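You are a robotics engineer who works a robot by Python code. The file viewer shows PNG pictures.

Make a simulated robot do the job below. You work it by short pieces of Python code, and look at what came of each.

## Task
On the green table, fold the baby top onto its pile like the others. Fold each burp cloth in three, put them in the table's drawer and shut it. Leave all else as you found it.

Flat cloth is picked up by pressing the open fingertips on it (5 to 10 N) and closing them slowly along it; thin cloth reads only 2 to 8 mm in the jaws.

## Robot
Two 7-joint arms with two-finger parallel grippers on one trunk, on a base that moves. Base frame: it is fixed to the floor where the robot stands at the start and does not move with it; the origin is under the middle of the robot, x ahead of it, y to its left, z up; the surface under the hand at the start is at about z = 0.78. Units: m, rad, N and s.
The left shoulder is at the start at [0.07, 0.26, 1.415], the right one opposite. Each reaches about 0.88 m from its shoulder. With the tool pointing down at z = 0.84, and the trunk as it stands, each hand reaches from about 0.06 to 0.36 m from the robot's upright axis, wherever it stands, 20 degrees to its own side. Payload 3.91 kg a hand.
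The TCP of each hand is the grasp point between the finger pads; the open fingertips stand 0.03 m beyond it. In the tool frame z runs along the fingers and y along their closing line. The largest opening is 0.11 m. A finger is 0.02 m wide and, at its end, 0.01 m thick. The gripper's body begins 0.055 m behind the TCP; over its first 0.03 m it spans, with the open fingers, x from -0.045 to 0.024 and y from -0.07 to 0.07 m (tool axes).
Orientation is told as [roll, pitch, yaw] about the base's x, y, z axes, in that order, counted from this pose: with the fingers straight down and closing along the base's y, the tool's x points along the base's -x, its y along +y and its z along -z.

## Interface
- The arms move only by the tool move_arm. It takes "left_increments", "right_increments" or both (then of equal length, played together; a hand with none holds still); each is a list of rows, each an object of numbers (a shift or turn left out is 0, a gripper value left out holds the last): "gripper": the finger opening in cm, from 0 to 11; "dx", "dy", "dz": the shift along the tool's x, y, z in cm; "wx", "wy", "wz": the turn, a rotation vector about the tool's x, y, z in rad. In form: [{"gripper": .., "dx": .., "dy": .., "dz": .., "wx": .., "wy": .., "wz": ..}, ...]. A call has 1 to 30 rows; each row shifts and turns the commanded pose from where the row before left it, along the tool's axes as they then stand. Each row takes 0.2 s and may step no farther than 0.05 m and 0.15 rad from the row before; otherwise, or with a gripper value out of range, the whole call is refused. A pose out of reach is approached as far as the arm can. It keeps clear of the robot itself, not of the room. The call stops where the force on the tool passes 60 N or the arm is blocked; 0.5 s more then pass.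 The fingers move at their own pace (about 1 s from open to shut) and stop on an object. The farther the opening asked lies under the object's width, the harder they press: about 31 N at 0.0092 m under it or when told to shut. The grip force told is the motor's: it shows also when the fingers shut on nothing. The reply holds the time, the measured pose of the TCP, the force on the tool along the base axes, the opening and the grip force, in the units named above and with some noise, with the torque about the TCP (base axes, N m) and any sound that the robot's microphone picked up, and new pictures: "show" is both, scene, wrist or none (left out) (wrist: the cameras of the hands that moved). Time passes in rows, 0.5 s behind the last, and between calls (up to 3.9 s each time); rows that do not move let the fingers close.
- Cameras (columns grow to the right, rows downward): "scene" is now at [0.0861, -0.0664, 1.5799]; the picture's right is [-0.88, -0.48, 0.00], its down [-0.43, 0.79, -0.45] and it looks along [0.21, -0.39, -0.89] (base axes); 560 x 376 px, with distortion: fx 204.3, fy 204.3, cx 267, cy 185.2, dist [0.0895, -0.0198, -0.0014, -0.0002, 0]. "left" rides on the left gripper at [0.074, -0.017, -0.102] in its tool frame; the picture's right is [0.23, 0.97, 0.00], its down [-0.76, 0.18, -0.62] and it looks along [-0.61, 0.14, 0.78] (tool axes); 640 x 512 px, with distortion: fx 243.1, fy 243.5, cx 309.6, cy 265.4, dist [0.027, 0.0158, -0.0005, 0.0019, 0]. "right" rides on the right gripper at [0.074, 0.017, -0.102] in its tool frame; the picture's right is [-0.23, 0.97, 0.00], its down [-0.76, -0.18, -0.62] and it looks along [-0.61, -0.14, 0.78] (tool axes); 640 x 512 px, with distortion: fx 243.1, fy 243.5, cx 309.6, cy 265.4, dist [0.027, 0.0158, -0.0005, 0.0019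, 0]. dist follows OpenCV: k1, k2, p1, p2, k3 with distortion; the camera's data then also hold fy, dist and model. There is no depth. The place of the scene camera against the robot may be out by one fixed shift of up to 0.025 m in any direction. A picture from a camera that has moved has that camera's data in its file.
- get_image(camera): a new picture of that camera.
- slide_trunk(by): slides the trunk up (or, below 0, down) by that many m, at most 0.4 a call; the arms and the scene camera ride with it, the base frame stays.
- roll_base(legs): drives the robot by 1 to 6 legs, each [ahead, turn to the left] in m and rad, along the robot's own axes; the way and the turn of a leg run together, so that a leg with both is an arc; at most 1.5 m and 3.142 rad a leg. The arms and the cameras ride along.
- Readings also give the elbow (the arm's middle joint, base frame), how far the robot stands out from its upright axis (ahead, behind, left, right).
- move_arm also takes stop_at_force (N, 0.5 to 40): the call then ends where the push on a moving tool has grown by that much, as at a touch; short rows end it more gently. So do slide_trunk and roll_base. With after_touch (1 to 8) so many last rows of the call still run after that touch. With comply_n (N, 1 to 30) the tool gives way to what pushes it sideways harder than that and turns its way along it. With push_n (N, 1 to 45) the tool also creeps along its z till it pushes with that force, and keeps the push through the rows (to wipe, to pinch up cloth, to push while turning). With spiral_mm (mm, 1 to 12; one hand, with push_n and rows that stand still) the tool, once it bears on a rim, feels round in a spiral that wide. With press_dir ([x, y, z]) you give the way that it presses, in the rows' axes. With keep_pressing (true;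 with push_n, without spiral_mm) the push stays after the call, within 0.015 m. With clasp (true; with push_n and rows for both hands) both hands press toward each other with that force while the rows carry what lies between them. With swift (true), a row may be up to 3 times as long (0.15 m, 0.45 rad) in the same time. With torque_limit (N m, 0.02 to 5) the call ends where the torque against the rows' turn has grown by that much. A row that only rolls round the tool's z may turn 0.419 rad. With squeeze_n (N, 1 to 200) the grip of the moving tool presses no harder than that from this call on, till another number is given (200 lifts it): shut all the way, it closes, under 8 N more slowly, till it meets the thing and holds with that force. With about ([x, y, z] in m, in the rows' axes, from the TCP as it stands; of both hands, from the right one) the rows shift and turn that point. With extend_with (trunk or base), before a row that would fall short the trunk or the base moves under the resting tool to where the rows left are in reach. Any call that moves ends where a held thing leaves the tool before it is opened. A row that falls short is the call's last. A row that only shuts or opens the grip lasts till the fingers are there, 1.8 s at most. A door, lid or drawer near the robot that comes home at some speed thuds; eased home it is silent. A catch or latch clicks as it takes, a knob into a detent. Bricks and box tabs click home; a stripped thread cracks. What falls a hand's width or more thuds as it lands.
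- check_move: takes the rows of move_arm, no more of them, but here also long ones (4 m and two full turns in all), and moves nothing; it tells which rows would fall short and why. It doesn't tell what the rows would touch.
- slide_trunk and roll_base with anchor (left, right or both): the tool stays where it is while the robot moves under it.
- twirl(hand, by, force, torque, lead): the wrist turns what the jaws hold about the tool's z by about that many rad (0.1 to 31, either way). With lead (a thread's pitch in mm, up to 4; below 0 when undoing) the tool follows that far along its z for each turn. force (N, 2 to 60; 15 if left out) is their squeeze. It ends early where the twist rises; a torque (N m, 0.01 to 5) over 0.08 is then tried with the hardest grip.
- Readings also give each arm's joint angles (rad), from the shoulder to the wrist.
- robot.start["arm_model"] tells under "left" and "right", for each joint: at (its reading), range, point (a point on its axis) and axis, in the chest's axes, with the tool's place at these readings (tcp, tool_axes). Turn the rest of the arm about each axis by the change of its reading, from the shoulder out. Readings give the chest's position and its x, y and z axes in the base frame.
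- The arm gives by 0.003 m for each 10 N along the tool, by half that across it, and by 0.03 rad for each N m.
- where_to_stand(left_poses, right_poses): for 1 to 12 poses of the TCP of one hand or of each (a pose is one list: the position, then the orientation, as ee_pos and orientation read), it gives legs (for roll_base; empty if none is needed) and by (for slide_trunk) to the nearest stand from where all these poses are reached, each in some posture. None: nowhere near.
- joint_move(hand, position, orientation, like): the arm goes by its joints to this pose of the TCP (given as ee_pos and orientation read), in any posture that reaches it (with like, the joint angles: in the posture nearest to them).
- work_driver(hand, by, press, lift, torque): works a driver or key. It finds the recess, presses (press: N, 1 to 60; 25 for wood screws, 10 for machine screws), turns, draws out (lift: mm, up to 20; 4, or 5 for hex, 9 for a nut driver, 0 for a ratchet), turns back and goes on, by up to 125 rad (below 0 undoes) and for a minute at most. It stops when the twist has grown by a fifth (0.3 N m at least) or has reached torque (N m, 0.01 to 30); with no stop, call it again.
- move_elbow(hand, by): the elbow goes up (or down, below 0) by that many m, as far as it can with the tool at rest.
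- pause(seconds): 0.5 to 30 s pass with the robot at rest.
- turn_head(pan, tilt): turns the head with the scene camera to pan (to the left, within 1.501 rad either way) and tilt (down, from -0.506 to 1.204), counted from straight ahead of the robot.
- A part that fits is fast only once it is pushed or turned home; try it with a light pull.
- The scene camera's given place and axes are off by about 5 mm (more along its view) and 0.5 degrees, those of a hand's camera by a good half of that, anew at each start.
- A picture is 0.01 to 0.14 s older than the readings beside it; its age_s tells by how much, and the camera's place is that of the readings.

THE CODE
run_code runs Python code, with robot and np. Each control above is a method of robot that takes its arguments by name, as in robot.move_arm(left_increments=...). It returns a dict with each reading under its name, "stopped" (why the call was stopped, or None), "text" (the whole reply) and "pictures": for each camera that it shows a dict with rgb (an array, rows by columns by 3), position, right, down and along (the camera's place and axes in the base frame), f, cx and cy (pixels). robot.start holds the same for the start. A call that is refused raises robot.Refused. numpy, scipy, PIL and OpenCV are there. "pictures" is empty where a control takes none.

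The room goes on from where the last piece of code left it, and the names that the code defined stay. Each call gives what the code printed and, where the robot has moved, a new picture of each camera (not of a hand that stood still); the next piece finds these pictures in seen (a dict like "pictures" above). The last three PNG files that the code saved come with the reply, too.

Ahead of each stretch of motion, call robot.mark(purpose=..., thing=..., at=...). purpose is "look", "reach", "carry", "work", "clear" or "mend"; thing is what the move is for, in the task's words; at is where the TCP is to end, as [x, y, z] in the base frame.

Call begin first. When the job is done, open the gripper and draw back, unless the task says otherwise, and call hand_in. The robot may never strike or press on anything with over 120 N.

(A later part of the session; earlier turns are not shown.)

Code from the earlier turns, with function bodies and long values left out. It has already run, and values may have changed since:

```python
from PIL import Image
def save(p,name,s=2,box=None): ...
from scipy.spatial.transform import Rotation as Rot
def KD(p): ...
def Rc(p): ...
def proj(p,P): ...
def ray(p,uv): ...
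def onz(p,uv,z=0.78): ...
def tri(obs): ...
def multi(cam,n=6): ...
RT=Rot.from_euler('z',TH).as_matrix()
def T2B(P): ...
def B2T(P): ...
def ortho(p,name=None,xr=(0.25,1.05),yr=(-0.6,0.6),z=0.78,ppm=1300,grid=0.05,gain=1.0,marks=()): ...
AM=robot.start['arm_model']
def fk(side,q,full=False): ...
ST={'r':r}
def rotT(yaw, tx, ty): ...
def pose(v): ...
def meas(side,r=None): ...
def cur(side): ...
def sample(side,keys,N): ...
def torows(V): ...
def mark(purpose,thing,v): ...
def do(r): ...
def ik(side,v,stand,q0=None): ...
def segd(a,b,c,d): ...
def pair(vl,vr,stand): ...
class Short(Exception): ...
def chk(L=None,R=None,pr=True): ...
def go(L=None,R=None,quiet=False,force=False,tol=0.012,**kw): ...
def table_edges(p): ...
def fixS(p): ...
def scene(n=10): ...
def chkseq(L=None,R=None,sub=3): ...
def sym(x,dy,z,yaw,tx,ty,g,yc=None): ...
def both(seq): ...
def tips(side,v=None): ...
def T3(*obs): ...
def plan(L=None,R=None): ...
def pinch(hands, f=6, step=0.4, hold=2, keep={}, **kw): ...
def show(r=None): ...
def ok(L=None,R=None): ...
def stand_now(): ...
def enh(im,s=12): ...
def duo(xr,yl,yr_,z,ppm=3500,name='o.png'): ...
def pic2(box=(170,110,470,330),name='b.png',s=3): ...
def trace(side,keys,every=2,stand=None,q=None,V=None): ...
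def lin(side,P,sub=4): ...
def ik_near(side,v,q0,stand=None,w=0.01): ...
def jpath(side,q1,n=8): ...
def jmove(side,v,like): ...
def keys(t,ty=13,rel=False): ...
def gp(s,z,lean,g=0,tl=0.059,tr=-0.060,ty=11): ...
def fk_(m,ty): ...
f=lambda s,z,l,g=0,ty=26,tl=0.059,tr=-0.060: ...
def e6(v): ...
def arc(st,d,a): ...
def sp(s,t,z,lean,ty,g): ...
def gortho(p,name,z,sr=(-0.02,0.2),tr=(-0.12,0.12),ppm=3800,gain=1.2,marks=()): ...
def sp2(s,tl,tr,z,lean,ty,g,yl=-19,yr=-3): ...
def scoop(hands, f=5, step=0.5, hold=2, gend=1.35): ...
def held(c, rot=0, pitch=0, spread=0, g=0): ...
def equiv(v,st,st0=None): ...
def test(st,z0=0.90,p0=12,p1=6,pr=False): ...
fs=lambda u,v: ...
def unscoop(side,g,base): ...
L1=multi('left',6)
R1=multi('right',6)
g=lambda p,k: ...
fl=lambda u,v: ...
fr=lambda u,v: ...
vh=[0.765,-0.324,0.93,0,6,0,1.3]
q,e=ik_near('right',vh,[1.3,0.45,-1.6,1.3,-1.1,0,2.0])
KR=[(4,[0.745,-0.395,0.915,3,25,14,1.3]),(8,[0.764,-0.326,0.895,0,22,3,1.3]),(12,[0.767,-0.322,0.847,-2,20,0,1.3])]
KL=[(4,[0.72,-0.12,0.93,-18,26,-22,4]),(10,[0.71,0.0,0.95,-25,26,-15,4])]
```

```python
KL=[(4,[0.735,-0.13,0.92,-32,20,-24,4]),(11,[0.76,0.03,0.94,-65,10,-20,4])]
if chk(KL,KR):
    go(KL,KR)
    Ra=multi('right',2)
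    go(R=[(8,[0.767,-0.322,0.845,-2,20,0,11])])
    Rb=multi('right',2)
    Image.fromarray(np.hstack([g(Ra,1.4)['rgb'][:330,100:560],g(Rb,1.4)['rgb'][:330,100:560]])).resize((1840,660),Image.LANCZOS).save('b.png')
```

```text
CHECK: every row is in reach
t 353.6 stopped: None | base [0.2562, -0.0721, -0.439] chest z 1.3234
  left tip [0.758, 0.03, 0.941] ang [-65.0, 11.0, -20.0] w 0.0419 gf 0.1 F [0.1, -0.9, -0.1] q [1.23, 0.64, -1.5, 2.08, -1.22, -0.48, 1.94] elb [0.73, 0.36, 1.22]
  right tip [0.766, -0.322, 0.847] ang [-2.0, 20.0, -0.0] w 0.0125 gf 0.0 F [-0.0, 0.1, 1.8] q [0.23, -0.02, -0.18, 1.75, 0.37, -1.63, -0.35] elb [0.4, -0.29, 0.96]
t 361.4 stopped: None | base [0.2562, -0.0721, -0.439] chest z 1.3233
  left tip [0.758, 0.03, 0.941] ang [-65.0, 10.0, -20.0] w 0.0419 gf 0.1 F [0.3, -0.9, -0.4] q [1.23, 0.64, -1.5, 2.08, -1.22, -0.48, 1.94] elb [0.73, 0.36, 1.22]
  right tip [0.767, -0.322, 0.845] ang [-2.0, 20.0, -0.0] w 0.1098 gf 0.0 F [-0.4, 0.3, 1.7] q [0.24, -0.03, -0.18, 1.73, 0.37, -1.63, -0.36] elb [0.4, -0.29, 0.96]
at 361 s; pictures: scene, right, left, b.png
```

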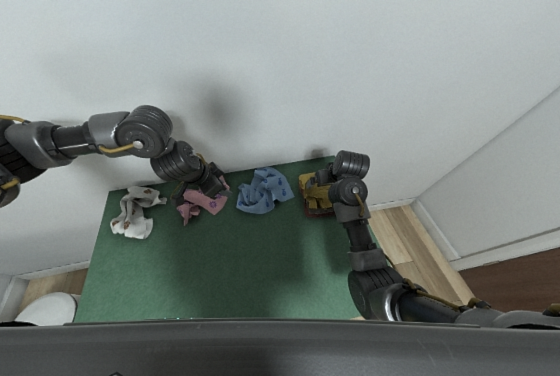

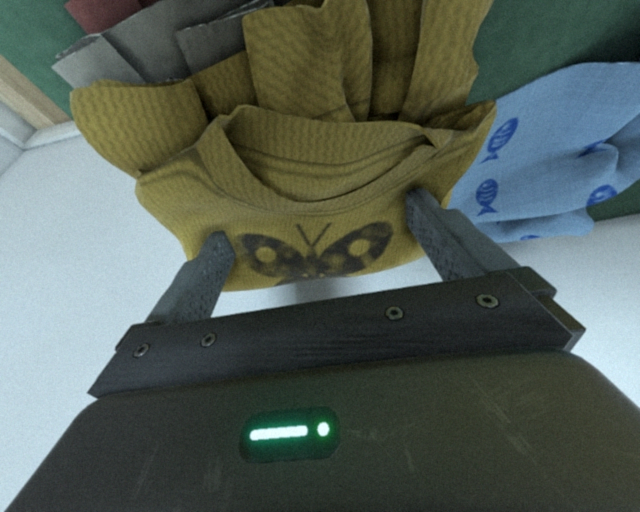

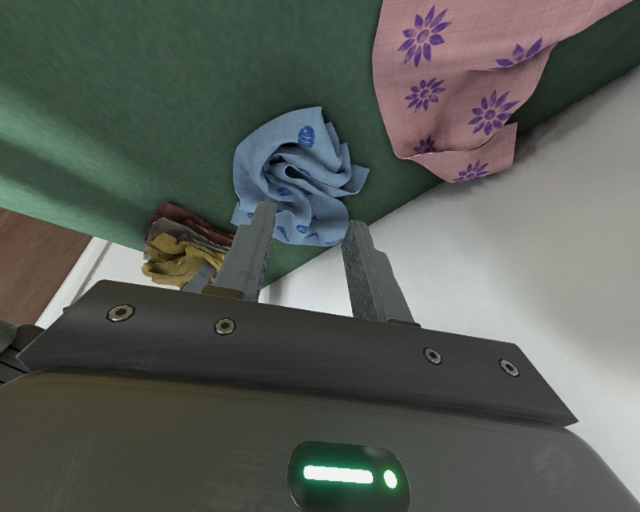

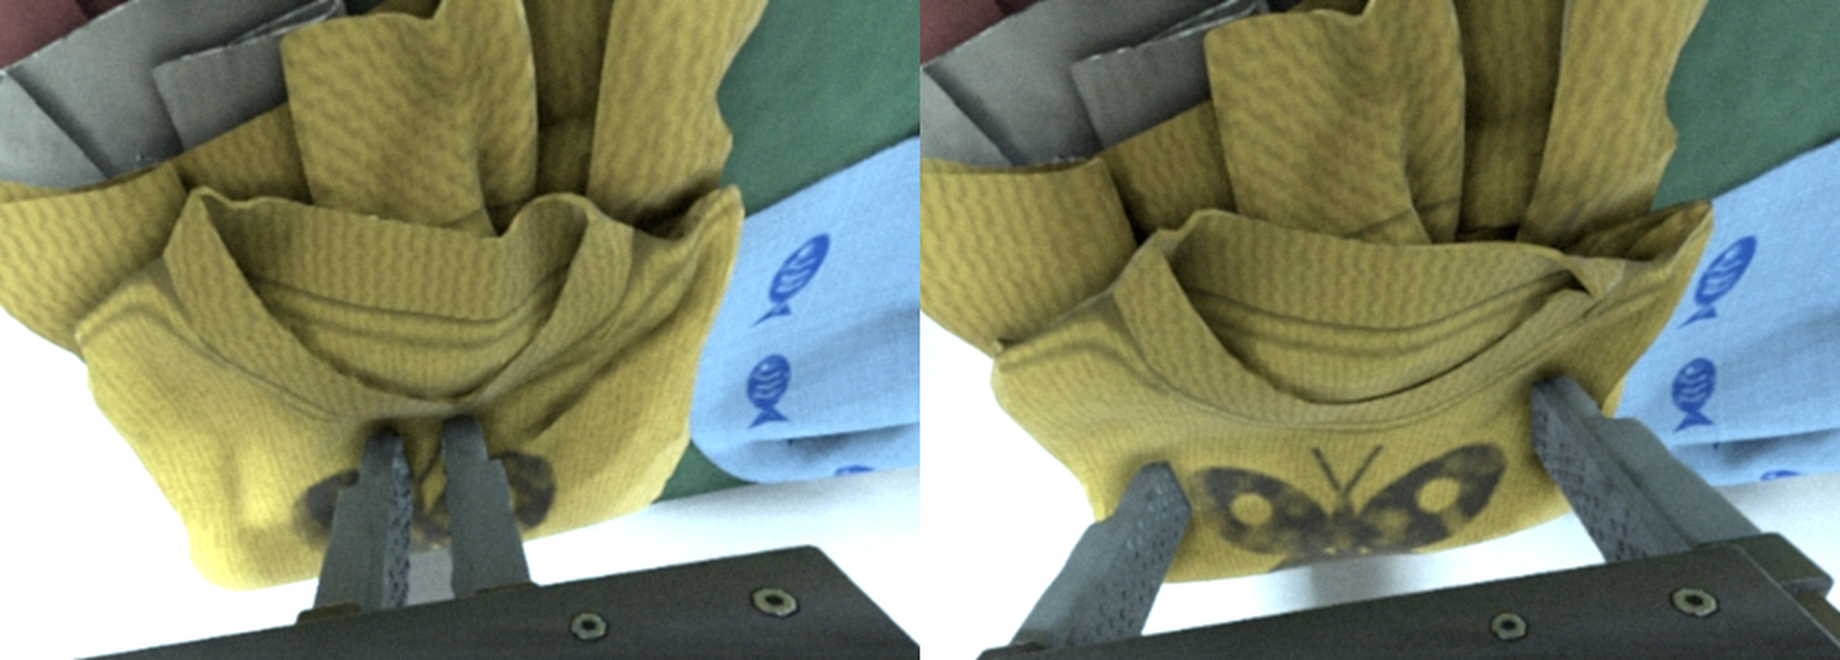

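```python
KR=[(3,[0.765,-0.322,0.885,-2,24,0,11]),(8,[0.70,-0.31,0.93,-2,38,3,6])]
mark('clear','baby top',KR[-1][1])
if chk(R=KR):
    go(R=KR)
    R1=multi('right',5); L1=multi('left',5); S=scene(14)
    save(g(R1,1.4),'r.png',3,box=(150,0,560,300)); save(g(L1,1.3),'l.png',10,box=(130,190,250,300))
    ortho(S,'s.png',xr=(0.62,0.90),yr=(-0.47,-0.17),z=0.85,ppm=3200,grid=0.02,gain=1.6)
```

```text
CHECK: every row is in reach
t 363.5 stopped: None | base [0.2562, -0.0721, -0.439] chest z 1.323
  left tip [0.759, 0.03, 0.941] ang [-65.0, 10.0, -20.0] w 0.0419 gf 0.0 F [0.3, -0.7, 0.1] q [1.23, 0.64, -1.5, 2.08, -1.22, -0.48, 1.94] elb [0.73, 0.36, 1.22]
  right tip [0.699, -0.311, 0.929] ang [-2.0, 38.0, 3.0] w 0.0601 gf 0.0 F [0.2, 0.5, -0.2] q [-0.02, -0.19, -0.03, 2.25, 0.48, -1.58, -0.68] elb [0.32, -0.21, 0.95]
  >> the right upper arm leant on something, up to 39 N
  >> hardest press of base, trunk or arm so far: 38 N
at 364 s; hardest press of base, trunk or arm so far: 38 N; pictures: scene, right, r.png, l.png, s.png
```

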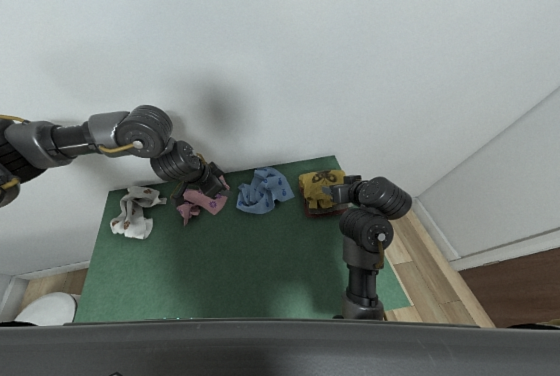

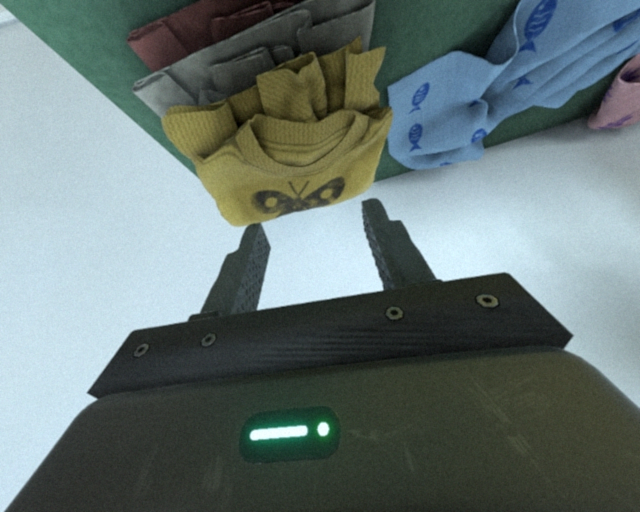

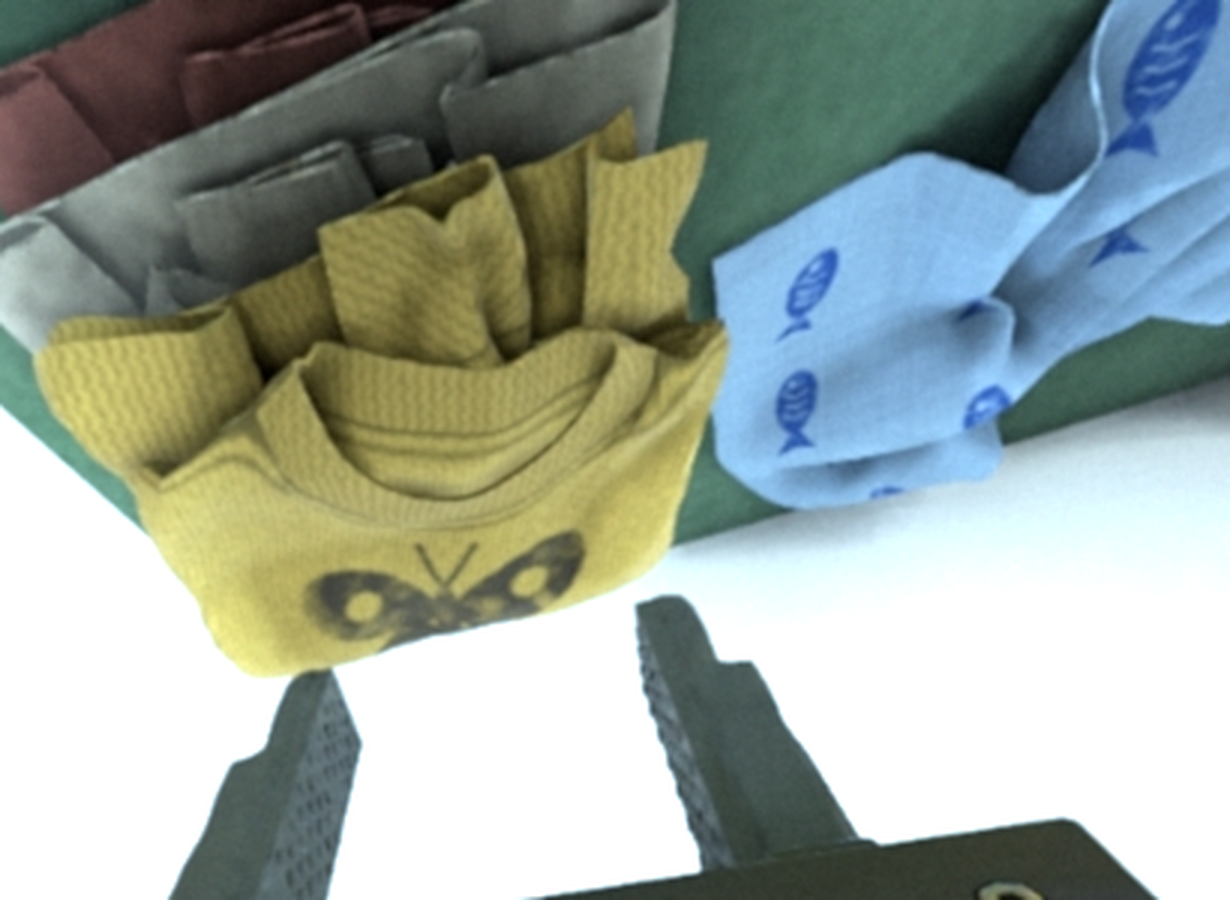

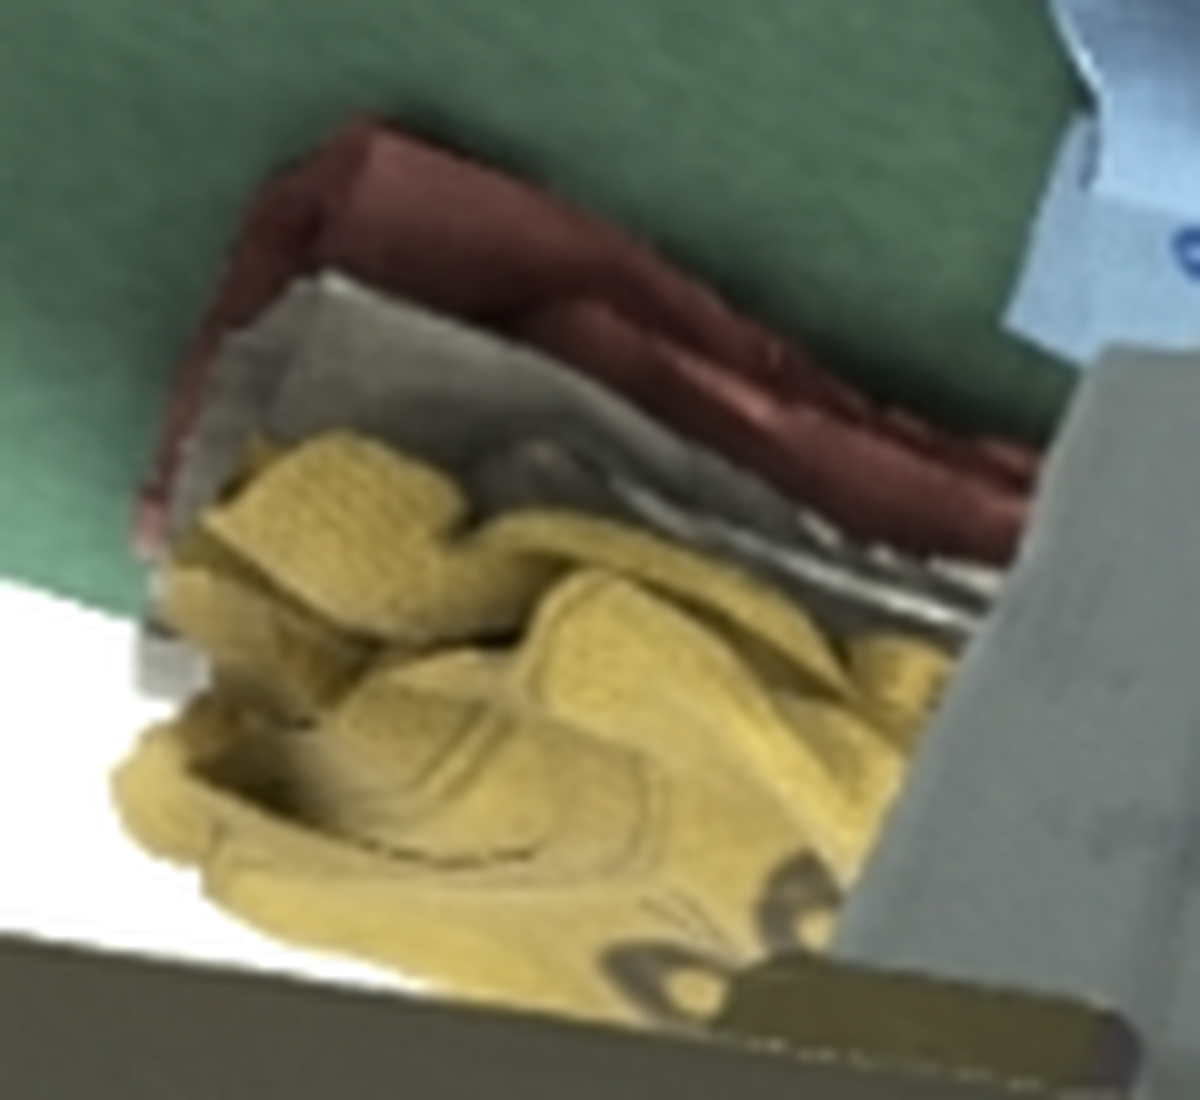

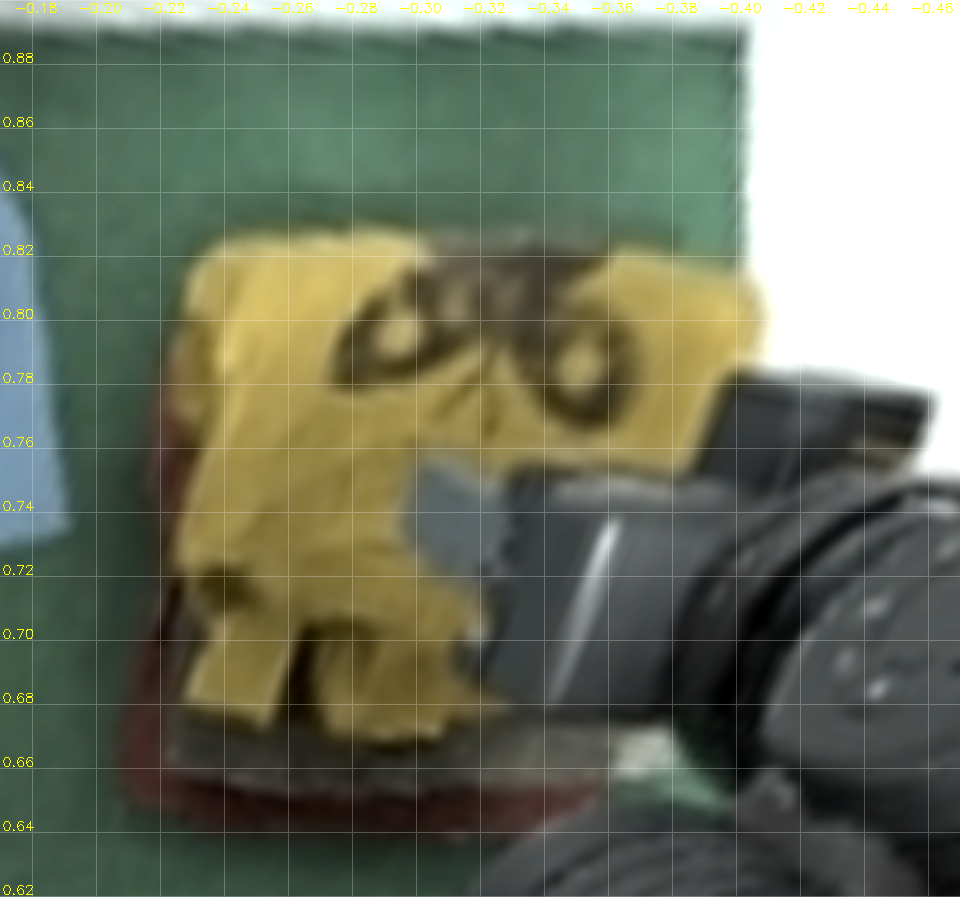

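```python
fl=lambda u,v:(L1,(130+u/10,190+v/10)); fr=lambda u,v:(R1,(150+u/3,v/3))
print('eye R',T3(fl(695,990),fr(363,606)),'eye L',T3(fl(815,930),fr(527,580)),'ant',T3(fl(670,890),fr(475,543)))
print(ST['r']['text'][-900:])
mark('mend','right arm',cur('right'))
do(robot.move_elbow(hand='right',by=0.22))
```

```text
eye R (array([ 0.776, -0.352,  0.859]), [[-0.1, -0.0], [0.0, 0.2]]) eye L (array([ 0.783, -0.296,  0.863]), [[0.0, 0.3], [-0.0, -0.4]]) ant (array([ 0.76 , -0.309,  0.859]), [[-0.0, 0.2], [-0.0, -0.3]])
_joint angles: [1.234, 0.635, -1.497, 2.079, -1.218, -0.482, 1.937]
left_elbow: [0.792, 0.186, 1.219]
right_ee_pos: [0.5893, -0.4622, 0.9528]
right_orientation: [0.091, -0.668, -0.3]
right_ft_force: [0.3, 0.4, -0.2]
right_wrist_torque: [-0.04, 0.01, -0.03]
right_width: 0.0601
right_grasp_force: 0.0
right_joint angles: [-0.019, -0.192, -0.028, 2.246, 0.478, -1.585, -0.682]
right_elbow: [0.263, -0.281, 0.951]
right joints allow a turn about the tool's z of: [3.665, 0.0]
the right upper arm leant on something, up to 39 N
trunk travel left (down, up): [-0.834, 0.106]
robot x, y, heading: [0.2562, -0.0721, -0.439]
stands out: [0.51, 0.28, 0.53, 0.33]
chest position: [0.2576, -0.0717, 1.323]
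chest axes: [[0.9064, -0.4224, -0.0001], [0.4224, 0.9064, -0.0003], [0.0003, 0.0002, 1.0]]
head pan, tilt: [0.0, 0.998]
hardest press of base, trunk or arm so far: 38 N
stops so far: 1, the hardest at 68 N
t 365.1 stopped: None | base [0.2562, -0.0721, -0.439] chest z 1.3234
  left tip [0.759, 0.03, 0.941] ang [-65.0, 10.0, -20.0] w 0.0419 gf 0.0 F [0.3, -0.8, -0.3] q [1.23, 0.64, -1.5, 2.08, -1.22, -0.48, 1.94] elb [0.73, 0.36, 1.22]
  right tip [0.7, -0.31, 0.93] ang [-2.0, 38.0, 3.0] w 0.0601 gf 0.1 F [0.3, 0.2, 0.5] q [0.19, 0.29, -0.68, 2.23, 1.44, -1.62, -0.83] elb [0.36, -0.38, 0.97]
  >> right hand out of reach, approached as far as the arm can: row 1
  >> the right upper arm leant on something, up to 36 N
  >> hardest press of base, trunk or arm so far: 38 N
at 365 s; hardest press of base, trunk or arm so far: 38 N; pictures: scene
```

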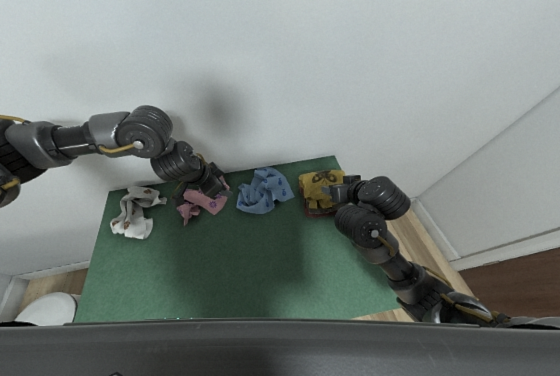

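```python
S=scene(20); L1=multi('left',6)
ortho(S,'s.png',xr=(0.66,0.99),yr=(-0.25,0.52),z=0.795,ppm=2300,grid=0.05,gain=1.25)
save(g(L1,1.3),'l.png',7,box=(215,90,385,260))
```

```text
at 365 s; hardest press of base, trunk or arm so far: 38 N; pictures: s.png, l.png
```

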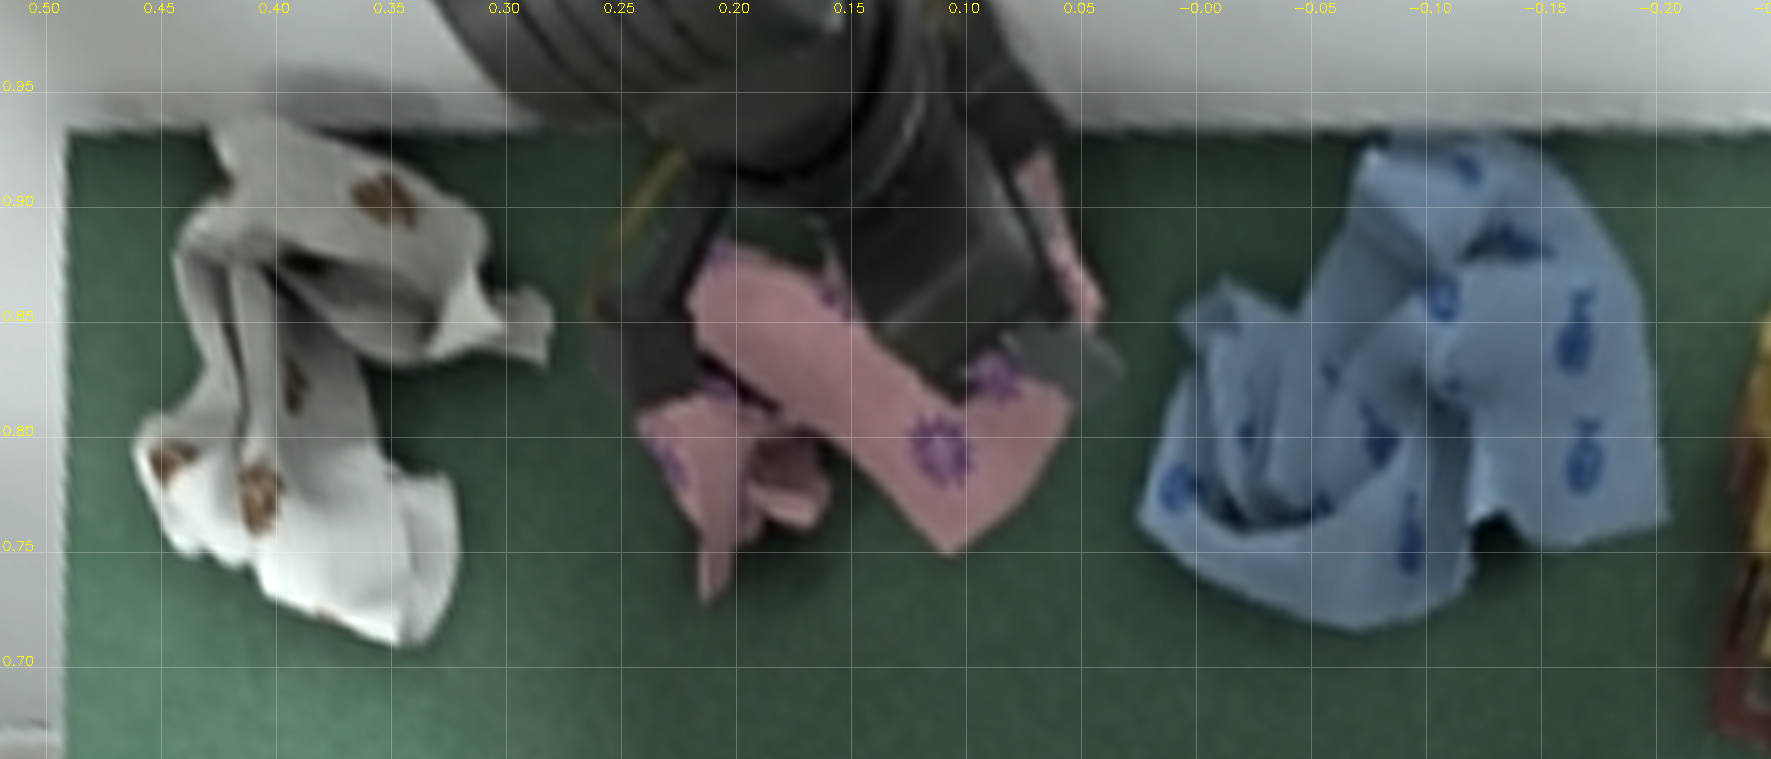

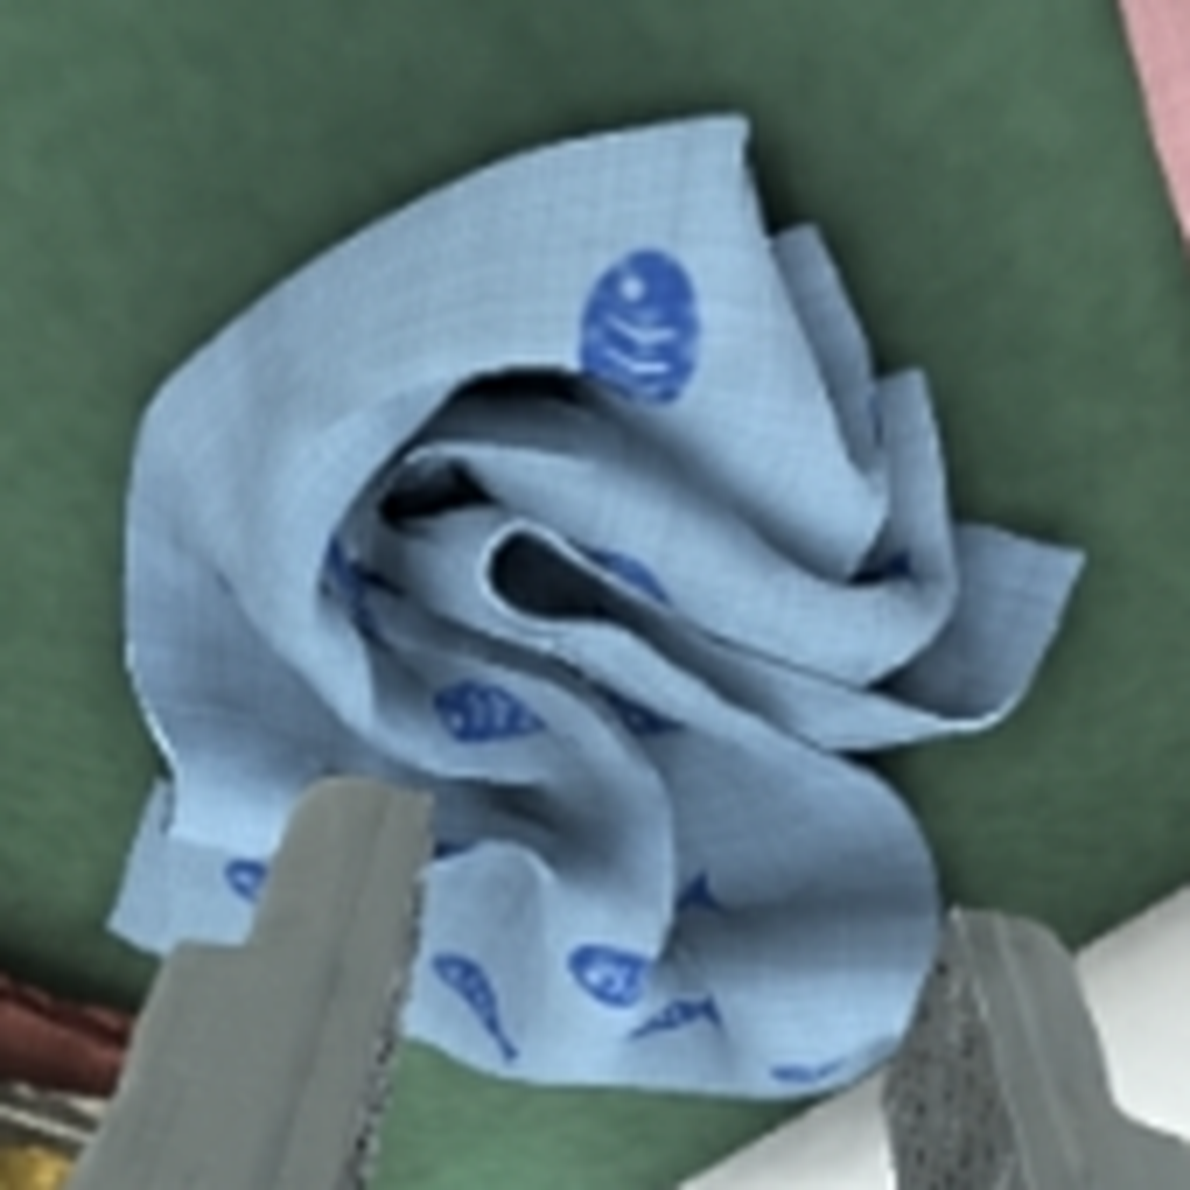

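```python
for v in ([0.71,-0.22,0.89,0,42,15,3.4],[0.70,-0.20,0.87,0,40,20,3.4],[0.69,-0.2,0.86,0,45,25,3.4]):
    trace('right',[(6,v)],6); print(ok(R=[(6,v)]))
q,e=ik_near('right',[0.775,-0.197,0.783,-10,5,10],[1.3,0.45,-1.6,1.5,-1.1,-0.3,2.4]); print(q.round(2),e)
```

```text
0 [0.7, -0.31, 0.93] [-2.0, 38.0, 3.0] [0.19, 0.28, -0.67, 2.22, 1.44, -1.62, -0.84] elb [0.36, -0.38, 0.97] err 0.000
6 [0.71, -0.22, 0.89] [0.0, 42.0, 15.0] [0.08, -0.4, -0.09, 2.09, 1.47, -1.56, -1.69] elb [0.37, -0.14, 0.98] err 0.013
False
0 [0.7, -0.31, 0.93] [-2.0, 38.0, 3.0] [0.19, 0.28, -0.67, 2.22, 1.44, -1.62, -0.84] elb [0.36, -0.38, 0.97] err 0.000
6 [0.7, -0.2, 0.87] [0.0, 40.0, 20.0] [0.06, -0.4, -0.07, 2.04, 1.47, -1.63, -1.68] elb [0.36, -0.14, 0.98] err 0.019
False
0 [0.7, -0.31, 0.93] [-2.0, 38.0, 3.0] [0.19, 0.28, -0.67, 2.22, 1.44, -1.62, -0.84] elb [0.36, -0.38, 0.97] err 0.000
6 [0.69, -0.2, 0.86] [0.0, 45.0, 25.0] [0.06, -0.4, 0.05, 2.03, 1.47, -1.8, -1.78] elb [0.36, -0.15, 0.98] err 0.036
False
[ 1.11  0.24 -1.66  1.21 -1.03 -0.27  2.41] 3.1888692446519404e-06
at 365 s; hardest press of base, trunk or arm so far: 38 N; pictures: scene
```

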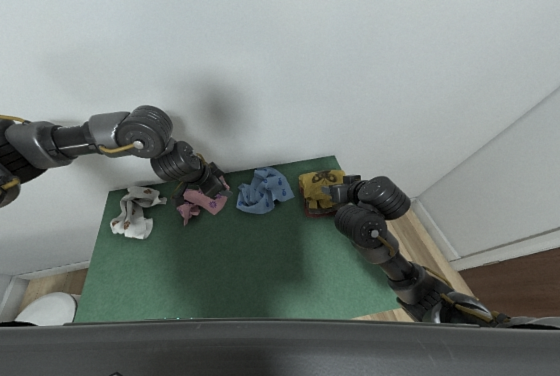

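```python
for k in ('at','point','axis'): print(k,np.round(AM['right'][k],3).tolist())
vh=[0.755,-0.20,0.90,0,12,12,3.4]
q,e=ik_near('right',vh,[1.2,0.3,-1.6,1.5,-1.1,-0.3,2.4]); print(q.round(2),e); jpath('right',q,10)
vh=[0.755,-0.20,0.90,45,12,12,3.4]
q,e=ik_near('right',vh,[1.2,0.3,-1.6,1.5,-1.1,-0.3,1.6]); print(q.round(2),e); jpath('right',q,10)
```

```text
at [-0.115, -0.031, 0.324, 1.911, 0.035, -1.792, -0.361]
point [[0.07, -0.188, 0.0], [0.07, -0.26, 0.0], [0.057, -0.256, -0.113], [0.056, -0.258, -0.379], [0.277, -0.332, -0.359], [0.347, -0.359, -0.342], [0.347, -0.359, -0.397]]
axis [[0.0, -1.0, 0.0], [-0.993, 0.0, 0.115], [-0.115, 0.031, -0.993], [-0.32, -0.947, 0.007], [0.205, -0.077, -0.976], [-0.353, -0.936, -0.001], [-0.0, 0.001, -1.0]]
[ 1.25  0.41 -1.58  1.72 -1.17 -0.38  2.55] 2.5823160428125005e-06
  tip [ 0.698 -0.312  0.93 ] z [ 0.62  0.05 -0.78] elb [ 0.35 -0.39  0.97]
  tip [ 0.753 -0.303  0.969] z [ 0.72 -0.04 -0.7 ] elb [ 0.39 -0.4   0.98]
  tip [ 0.803 -0.275  1.013] z [ 0.82 -0.06 -0.57] elb [ 0.42 -0.4   0.99]
  tip [ 0.84  -0.229  1.052] z [ 0.9   0.   -0.44] elb [ 0.45 -0.41  1.01]
  tip [ 0.861 -0.172  1.076] z [ 0.93  0.13 -0.34] elb [ 0.48 -0.42  1.03]
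  tip [ 0.865 -0.115  1.078] z [ 0.9   0.3  -0.31] elb [ 0.51 -0.43  1.06]
  tip [ 0.854 -0.072  1.057] z [ 0.82  0.44 -0.36] elb [ 0.53 -0.44  1.08]
  tip [ 0.834 -0.054  1.016] z [ 0.7   0.53 -0.48] elb [ 0.55 -0.45  1.11]
  tip [ 0.809 -0.07   0.967] z [ 0.54  0.52 -0.65] elb [ 0.57 -0.46  1.15]
  tip [ 0.782 -0.121  0.924] z [ 0.38  0.41 -0.83] elb [ 0.58 -0.46  1.18]
  tip [ 0.755 -0.2    0.9  ] z [ 0.21  0.21 -0.96] elb [ 0.59 -0.47  1.21]
[ 1.25  0.41 -1.58  1.72 -1.17 -0.38  1.77] 2.6694012611414016e-06
  tip [ 0.698 -0.312  0.93 ] z [ 0.62  0.05 -0.78] elb [ 0.35 -0.39  0.97]
  tip [ 0.753 -0.303  0.969] z [ 0.72 -0.04 -0.7 ] elb [ 0.39 -0.4   0.98]
  tip [ 0.803 -0.275  1.013] z [ 0.82 -0.06 -0.57] elb [ 0.42 -0.4   0.99]
  tip [ 0.84  -0.229  1.052] z [ 0.9   0.   -0.44] elb [ 0.45 -0.41  1.01]
  tip [ 0.861 -0.172  1.076] z [ 0.93  0.13 -0.34] elb [ 0.48 -0.42  1.03]
  tip [ 0.865 -0.116  1.078] z [ 0.91  0.3  -0.31] elb [ 0.51 -0.43  1.06]
  tip [ 0.854 -0.072  1.057] z [ 0.82  0.44 -0.36] elb [ 0.53 -0.44  1.08]
  tip [ 0.834 -0.055  1.016] z [ 0.7   0.53 -0.48] elb [ 0.55 -0.45  1.11]
  tip [ 0.809 -0.07   0.967] z [ 0.54  0.52 -0.66] elb [ 0.57 -0.46  1.14]
  tip [ 0.782 -0.121  0.924] z [ 0.38  0.41 -0.83] elb [ 0.58 -0.46  1.18]
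  tip [ 0.755 -0.2    0.9  ] z [ 0.21  0.21 -0.96] elb [ 0.59 -0.47  1.21]
at 365 s; hardest press of base, trunk or arm so far: 38 N; pictures: none, as the robot has not moved
```

```python
def jdev(side,q1,q0=None,n=20):
    q0=np.array(ST['r'][side+'_joint angles'] if q0 is None else q0); x0,y0,h,zc=stand_now(); Rb=RT@Rot.from_euler('z',h,degrees=True).as_matrix(); o=T2B([x0,y0,zc])
    P=np.array([B2T(Rb@fk(side,q0+a*(q1-q0))[0]+o) for a in np.linspace(0,1,n+1)]); d=P[-1]-P[0]
    t=np.clip((P-P[0])@d/(d@d),0,1); return np.linalg.norm(P-P[0]-t[:,None]*d,axis=1).max().round(3),P.max(0).round(2),P.min(0).round(2)
for vh in ([0.755,-0.20,0.90,0,25,12],[0.755,-0.20,0.92,0,30,20],[0.75,-0.19,0.90,0,30,10]):
  for like in ([1.2,0.3,-1.6,1.5,-1.1,-0.3,2.4],[0.9,0.4,-1.3,1.8,-1.0,-0.9,2.2]):
    q,e=ik_near('right',vh,like); print(vh,q.round(2),round(e,4),jdev('right',q))
```

```text
[0.755, -0.2, 0.9, 0, 25, 12] [ 1.18  0.49 -1.59  1.89 -1.02 -0.67  2.51] 0.0 (np.float64(0.176), array([ 0.81, -0.1 ,  1.08]), array([ 0.68, -0.31,  0.93]))
[0.755, -0.2, 0.9, 0, 25, 12] [ 0.98  0.47 -1.28  1.87 -1.22 -0.75  2.42] 0.0 (np.float64(0.152), array([ 0.82, -0.13,  1.06]), array([ 0.68, -0.31,  0.93]))
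[0.755, -0.2, 0.92, 0, 30, 20] [ 1.11  0.61 -1.53  1.97 -0.81 -0.66  2.33] 0.0 (np.float64(0.156), array([ 0.81, -0.14,  1.08]), array([ 0.68, -0.31,  0.94]))
[0.755, -0.2, 0.92, 0, 30, 20] [ 0.91  0.59 -1.22  1.96 -1.01 -0.71  2.24] 0.0 (np.float64(0.141), array([ 0.81, -0.16,  1.07]), array([ 0.68, -0.32,  0.94]))
[0.75, -0.19, 0.9, 0, 30, 10] [ 1.16  0.46 -1.62  1.94 -1.01 -0.83  2.55] 0.0 (np.float64(0.165), array([ 0.8 , -0.1 ,  1.07]), array([ 0.68, -0.31,  0.93]))
[0.75, -0.19, 0.9, 0, 30, 10] [ 0.95  0.46 -1.3   1.93 -1.2  -0.9   2.44] 0.0 (np.float64(0.141), array([ 0.8 , -0.13,  1.05]), array([ 0.68, -0.31,  0.93]))
at 365 s; hardest press of base, trunk or arm so far: 38 N; pictures: none, as the robot has not moved
```

```python
vh=[0.66,-0.30,0.96,55,22,22,3.4]
q,e=ik_near('right',vh,[1.0,0.6,-1.3,2.0,-1.0,-0.6,1.4]); print(q.round(2),e,jdev('right',q))
mark('reach','burp cloth',vh)
if jdev('right',q)[0]<0.18:
    jmove('right',vh,q)
    vl=[0.77,-0.185,0.84,-42,6,-20,3.4]
    mark('reach','burp cloth',vl)
    KL=[(4,[0.765,-0.10,0.91,-52,8,-20,3.4]),(8,vl)]
    if chk(KL):
        go(KL); L1=multi('left',4)
        ortho(L1,'l.png',xr=(0.70,0.96),yr=(-0.26,-0.02),z=0.783,ppm=3500,grid=0.02,gain=1.3,marks=tips('left'))
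```

```text
[ 1.02  0.96 -1.27  2.23 -1.06 -0.41  1.43] 2.052106988896835e-06 (np.float64(0.209), array([ 0.79, -0.21,  1.12]), array([ 0.65, -0.33,  0.95]))
at 365 s; hardest press of base, trunk or arm so far: 38 N; pictures: none, as the robot has not moved
```

```python
for vh in ([0.68,-0.27,0.96,55,32,18,3.4],[0.68,-0.25,0.95,55,35,15,3.4],[0.66,-0.25,0.93,55,35,15,3.4]):
    q,e=ik_near('right',vh,[0.9,0.6,-1.2,2.1,-1.0,-0.9,1.4]); print(q.round(2),round(e,4),jdev('right',q))
vh=[0.68,-0.27,0.96,55,32,18,3.4]; q,e=ik_near('right',vh,[0.9,0.6,-1.2,2.1,-1.0,-0.9,1.4]); jpath('right',q,6)
```

```text
[ 0.92  0.85 -1.2   2.3  -1.08 -0.72  1.44] 0.0 (np.float64(0.169), array([ 0.78, -0.21,  1.1 ]), array([ 0.66, -0.32,  0.95]))
[ 0.91  0.77 -1.26  2.31 -1.12 -0.9   1.5 ] 0.0 (np.float64(0.158), array([ 0.77, -0.19,  1.09]), array([ 0.66, -0.31,  0.95]))
[ 0.8   0.8  -1.24  2.32 -1.01 -0.95  1.36] 0.0 (np.float64(0.154), array([ 0.76, -0.2 ,  1.07]), array([ 0.64, -0.32,  0.95]))
  tip [ 0.698 -0.312  0.93 ] z [ 0.62  0.05 -0.78] elb [ 0.35 -0.39  0.97]
  tip [ 0.758 -0.321  1.001] z [ 0.77 -0.07 -0.64] elb [ 0.38 -0.42  0.99]
  tip [ 0.797 -0.29   1.065] z [ 0.89 -0.04 -0.45] elb [ 0.41 -0.46  1.02]
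  tip [ 0.805 -0.238  1.094] z [ 0.93  0.13 -0.34] elb [ 0.43 -0.5   1.05]
  tip [ 0.783 -0.199  1.075] z [ 0.87  0.31 -0.38] elb [ 0.44 -0.53  1.09]
  tip [ 0.739 -0.204  1.02 ] z [ 0.72  0.39 -0.56] elb [ 0.45 -0.56  1.13]
  tip [ 0.68 -0.27  0.96] z [ 0.52  0.29 -0.8 ] elb [ 0.45 -0.58  1.17]
at 365 s; hardest press of base, trunk or arm so far: 38 N; pictures: none, as the robot has not moved
```

```python
mark('reach','burp cloth',vh)
jmove('right',vh,q)
vl=[0.77,-0.185,0.84,-42,6,-20,3.4]
mark('reach','burp cloth',vl)
KL=[(4,[0.765,-0.10,0.91,-52,8,-20,3.4]),(8,vl)]
if chk(KL):
    go(KL); L1=multi('left',4)
    ortho(L1,'l.png',xr=(0.70,0.96),yr=(-0.26,-0.02),z=0.783,ppm=3500,grid=0.02,gain=1.3,marks=tips('left'))
```

```text
t 368.7 stopped: None | base [0.2562, -0.0721, -0.439] chest z 1.3235
  left tip [0.759, 0.03, 0.941] ang [-65.0, 10.0, -20.0] w 0.0419 gf 0.1 F [0.2, -0.5, -0.3] q [1.23, 0.64, -1.5, 2.08, -1.22, -0.48, 1.94] elb [0.73, 0.36, 1.22]
  right tip [0.68, -0.271, 0.96] ang [55.0, 32.0, 18.0] w 0.0601 gf 0.0 F [0.3, 0.4, 0.1] q [0.91, 0.86, -1.2, 2.3, -1.07, -0.73, 1.43] elb [0.44, -0.59, 1.17]
  >> hardest press of base, trunk or arm so far: 38 N
CHECK: every row is in reach
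t 370.8 stopped: None | base [0.2562, -0.0721, -0.439] chest z 1.323
  left tip [0.769, -0.186, 0.84] ang [-43.0, 6.0, -20.0] w 0.0351 gf 0.1 F [0.4, -0.3, -0.2] q [1.1, 0.05, -1.55, 1.28, -1.02, -0.45, 2.05] elb [0.72, 0.15, 1.15]
  right tip [0.68, -0.27, 0.96] ang [55.0, 32.0, 18.0] w 0.0601 gf 0.0 F [0.2, 0.6, -0.2] q [0.92, 0.86, -1.2, 2.3, -1.08, -0.73, 1.44] elb [0.45, -0.59, 1.17]
  >> hardest press of base, trunk or arm so far: 38 N
at 371 s; hardest press of base, trunk or arm so far: 38 N; pictures: scene, right, left, l.png
```

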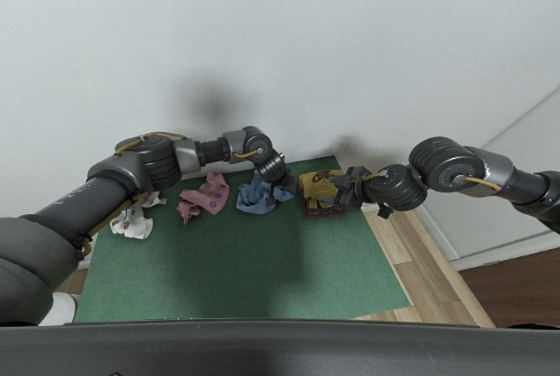

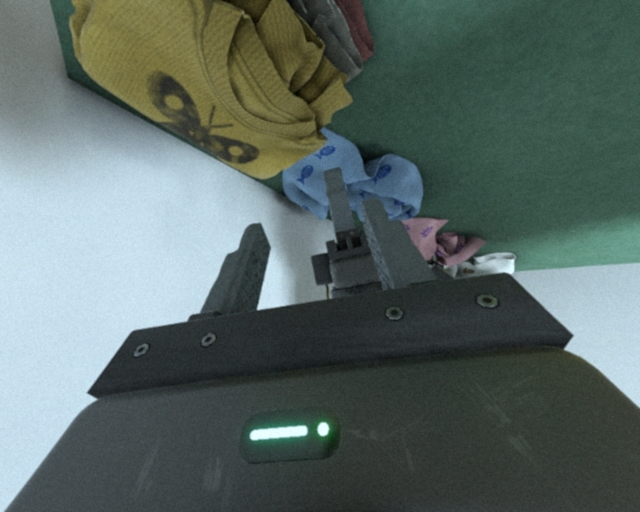

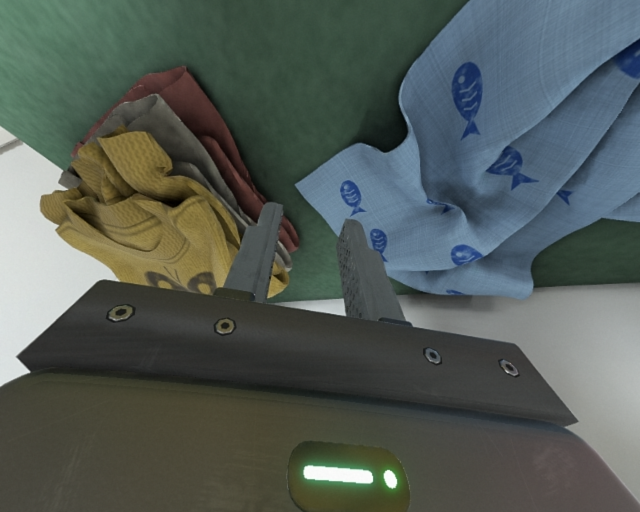

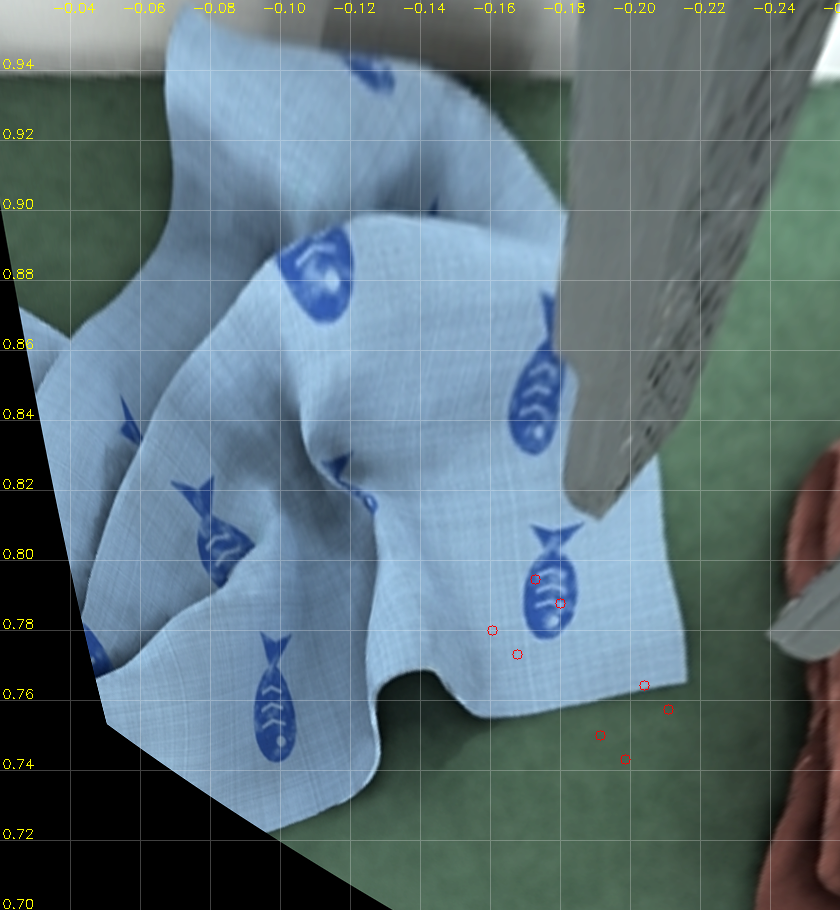

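```python
_show=show
def show(r=None):
    r=r or ST['r']
    print('t',r['clock'],'stopped:',r['stopped'],'| stand',np.round(stand_now(),3).tolist())
    for s in('left','right'):
        c=cur(s); print(' ',s,'tip',c[:3].round(3).tolist(),'ang',c[3:6].round(0).tolist(),'w',r[s+'_width'],'gf',r[s+'_grasp_force'],'F',B2T(r[s+'_ft_force']).round(1).tolist(),'q',np.round(r[s+'_joint angles'],2).tolist(),'elb',B2T(r[s+'_elbow']).round(2).tolist())
    known=('clock','left_','right_','trunk travel','robot x','stands out','chest ','head pan','left joints allow','right joints allow','stops so far: 1,','hardest press of base, trunk or arm so far: 38 N')
    for l in r['text'].split('\n'):
        if l.strip() and not l.startswith(known): print('  >>',l)
def lv(yaw,lean):  # lean along the tool's -x only, so both fingertips stand equally high
    return [lean*np.cos(np.radians(yaw)),lean*np.sin(np.radians(yaw))]
vl=[0.7775,-0.202,0.7845,-42,*lv(-42,16),3.3]
go(L=[(5,vl)])
La=multi('left',2)
pinch(['left'],f=6,step=0.5,keep={'left':(-1,-1)})
Lb=multi('left',2)
Image.fromarray(np.hstack([g(La,1.3)['rgb'][110:330,190:450],g(Lb,1.3)['rgb'][110:330,190:450]])).resize((1560,660),Image.LANCZOS).save('b.png')
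```

```text
t 372.1 stopped: None | stand [0.266, -0.011, -11.746, 1.323]
  left tip [0.778, -0.201, 0.784] ang [-42.0, 12.0, -10.0] w 0.0351 gf 0.0 F [-0.1, -0.6, 0.4] q [1.06, -0.16, -1.65, 0.94, -0.99, -0.53, 1.98] elb [0.68, 0.08, 1.14]
  right tip [0.68, -0.27, 0.96] ang [55.0, 32.0, 18.0] w 0.0601 gf 0.0 F [0.4, 0.6, 0.1] q [0.92, 0.86, -1.2, 2.3, -1.08, -0.73, 1.44] elb [0.45, -0.59, 1.17]
t 374.3 stopped: None | stand [0.266, -0.011, -11.746, 1.323]
  left tip [0.77, -0.212, 0.784] ang [-41.0, 12.0, -10.0] w 0.0025 gf 31.4 F [1.1, 0.8, 7.0] q [1.05, -0.19, -1.65, 0.91, -0.99, -0.54, 1.98] elb [0.68, 0.07, 1.14]
  right tip [0.68, -0.27, 0.96] ang [55.0, 32.0, 18.0] w 0.0601 gf 0.0 F [0.4, 0.5, 0.1] q [0.92, 0.86, -1.2, 2.3, -1.08, -0.73, 1.44] elb [0.45, -0.58, 1.17]
at 374 s; hardest press of base, trunk or arm so far: 38 N; pictures: scene, left, b.png
```

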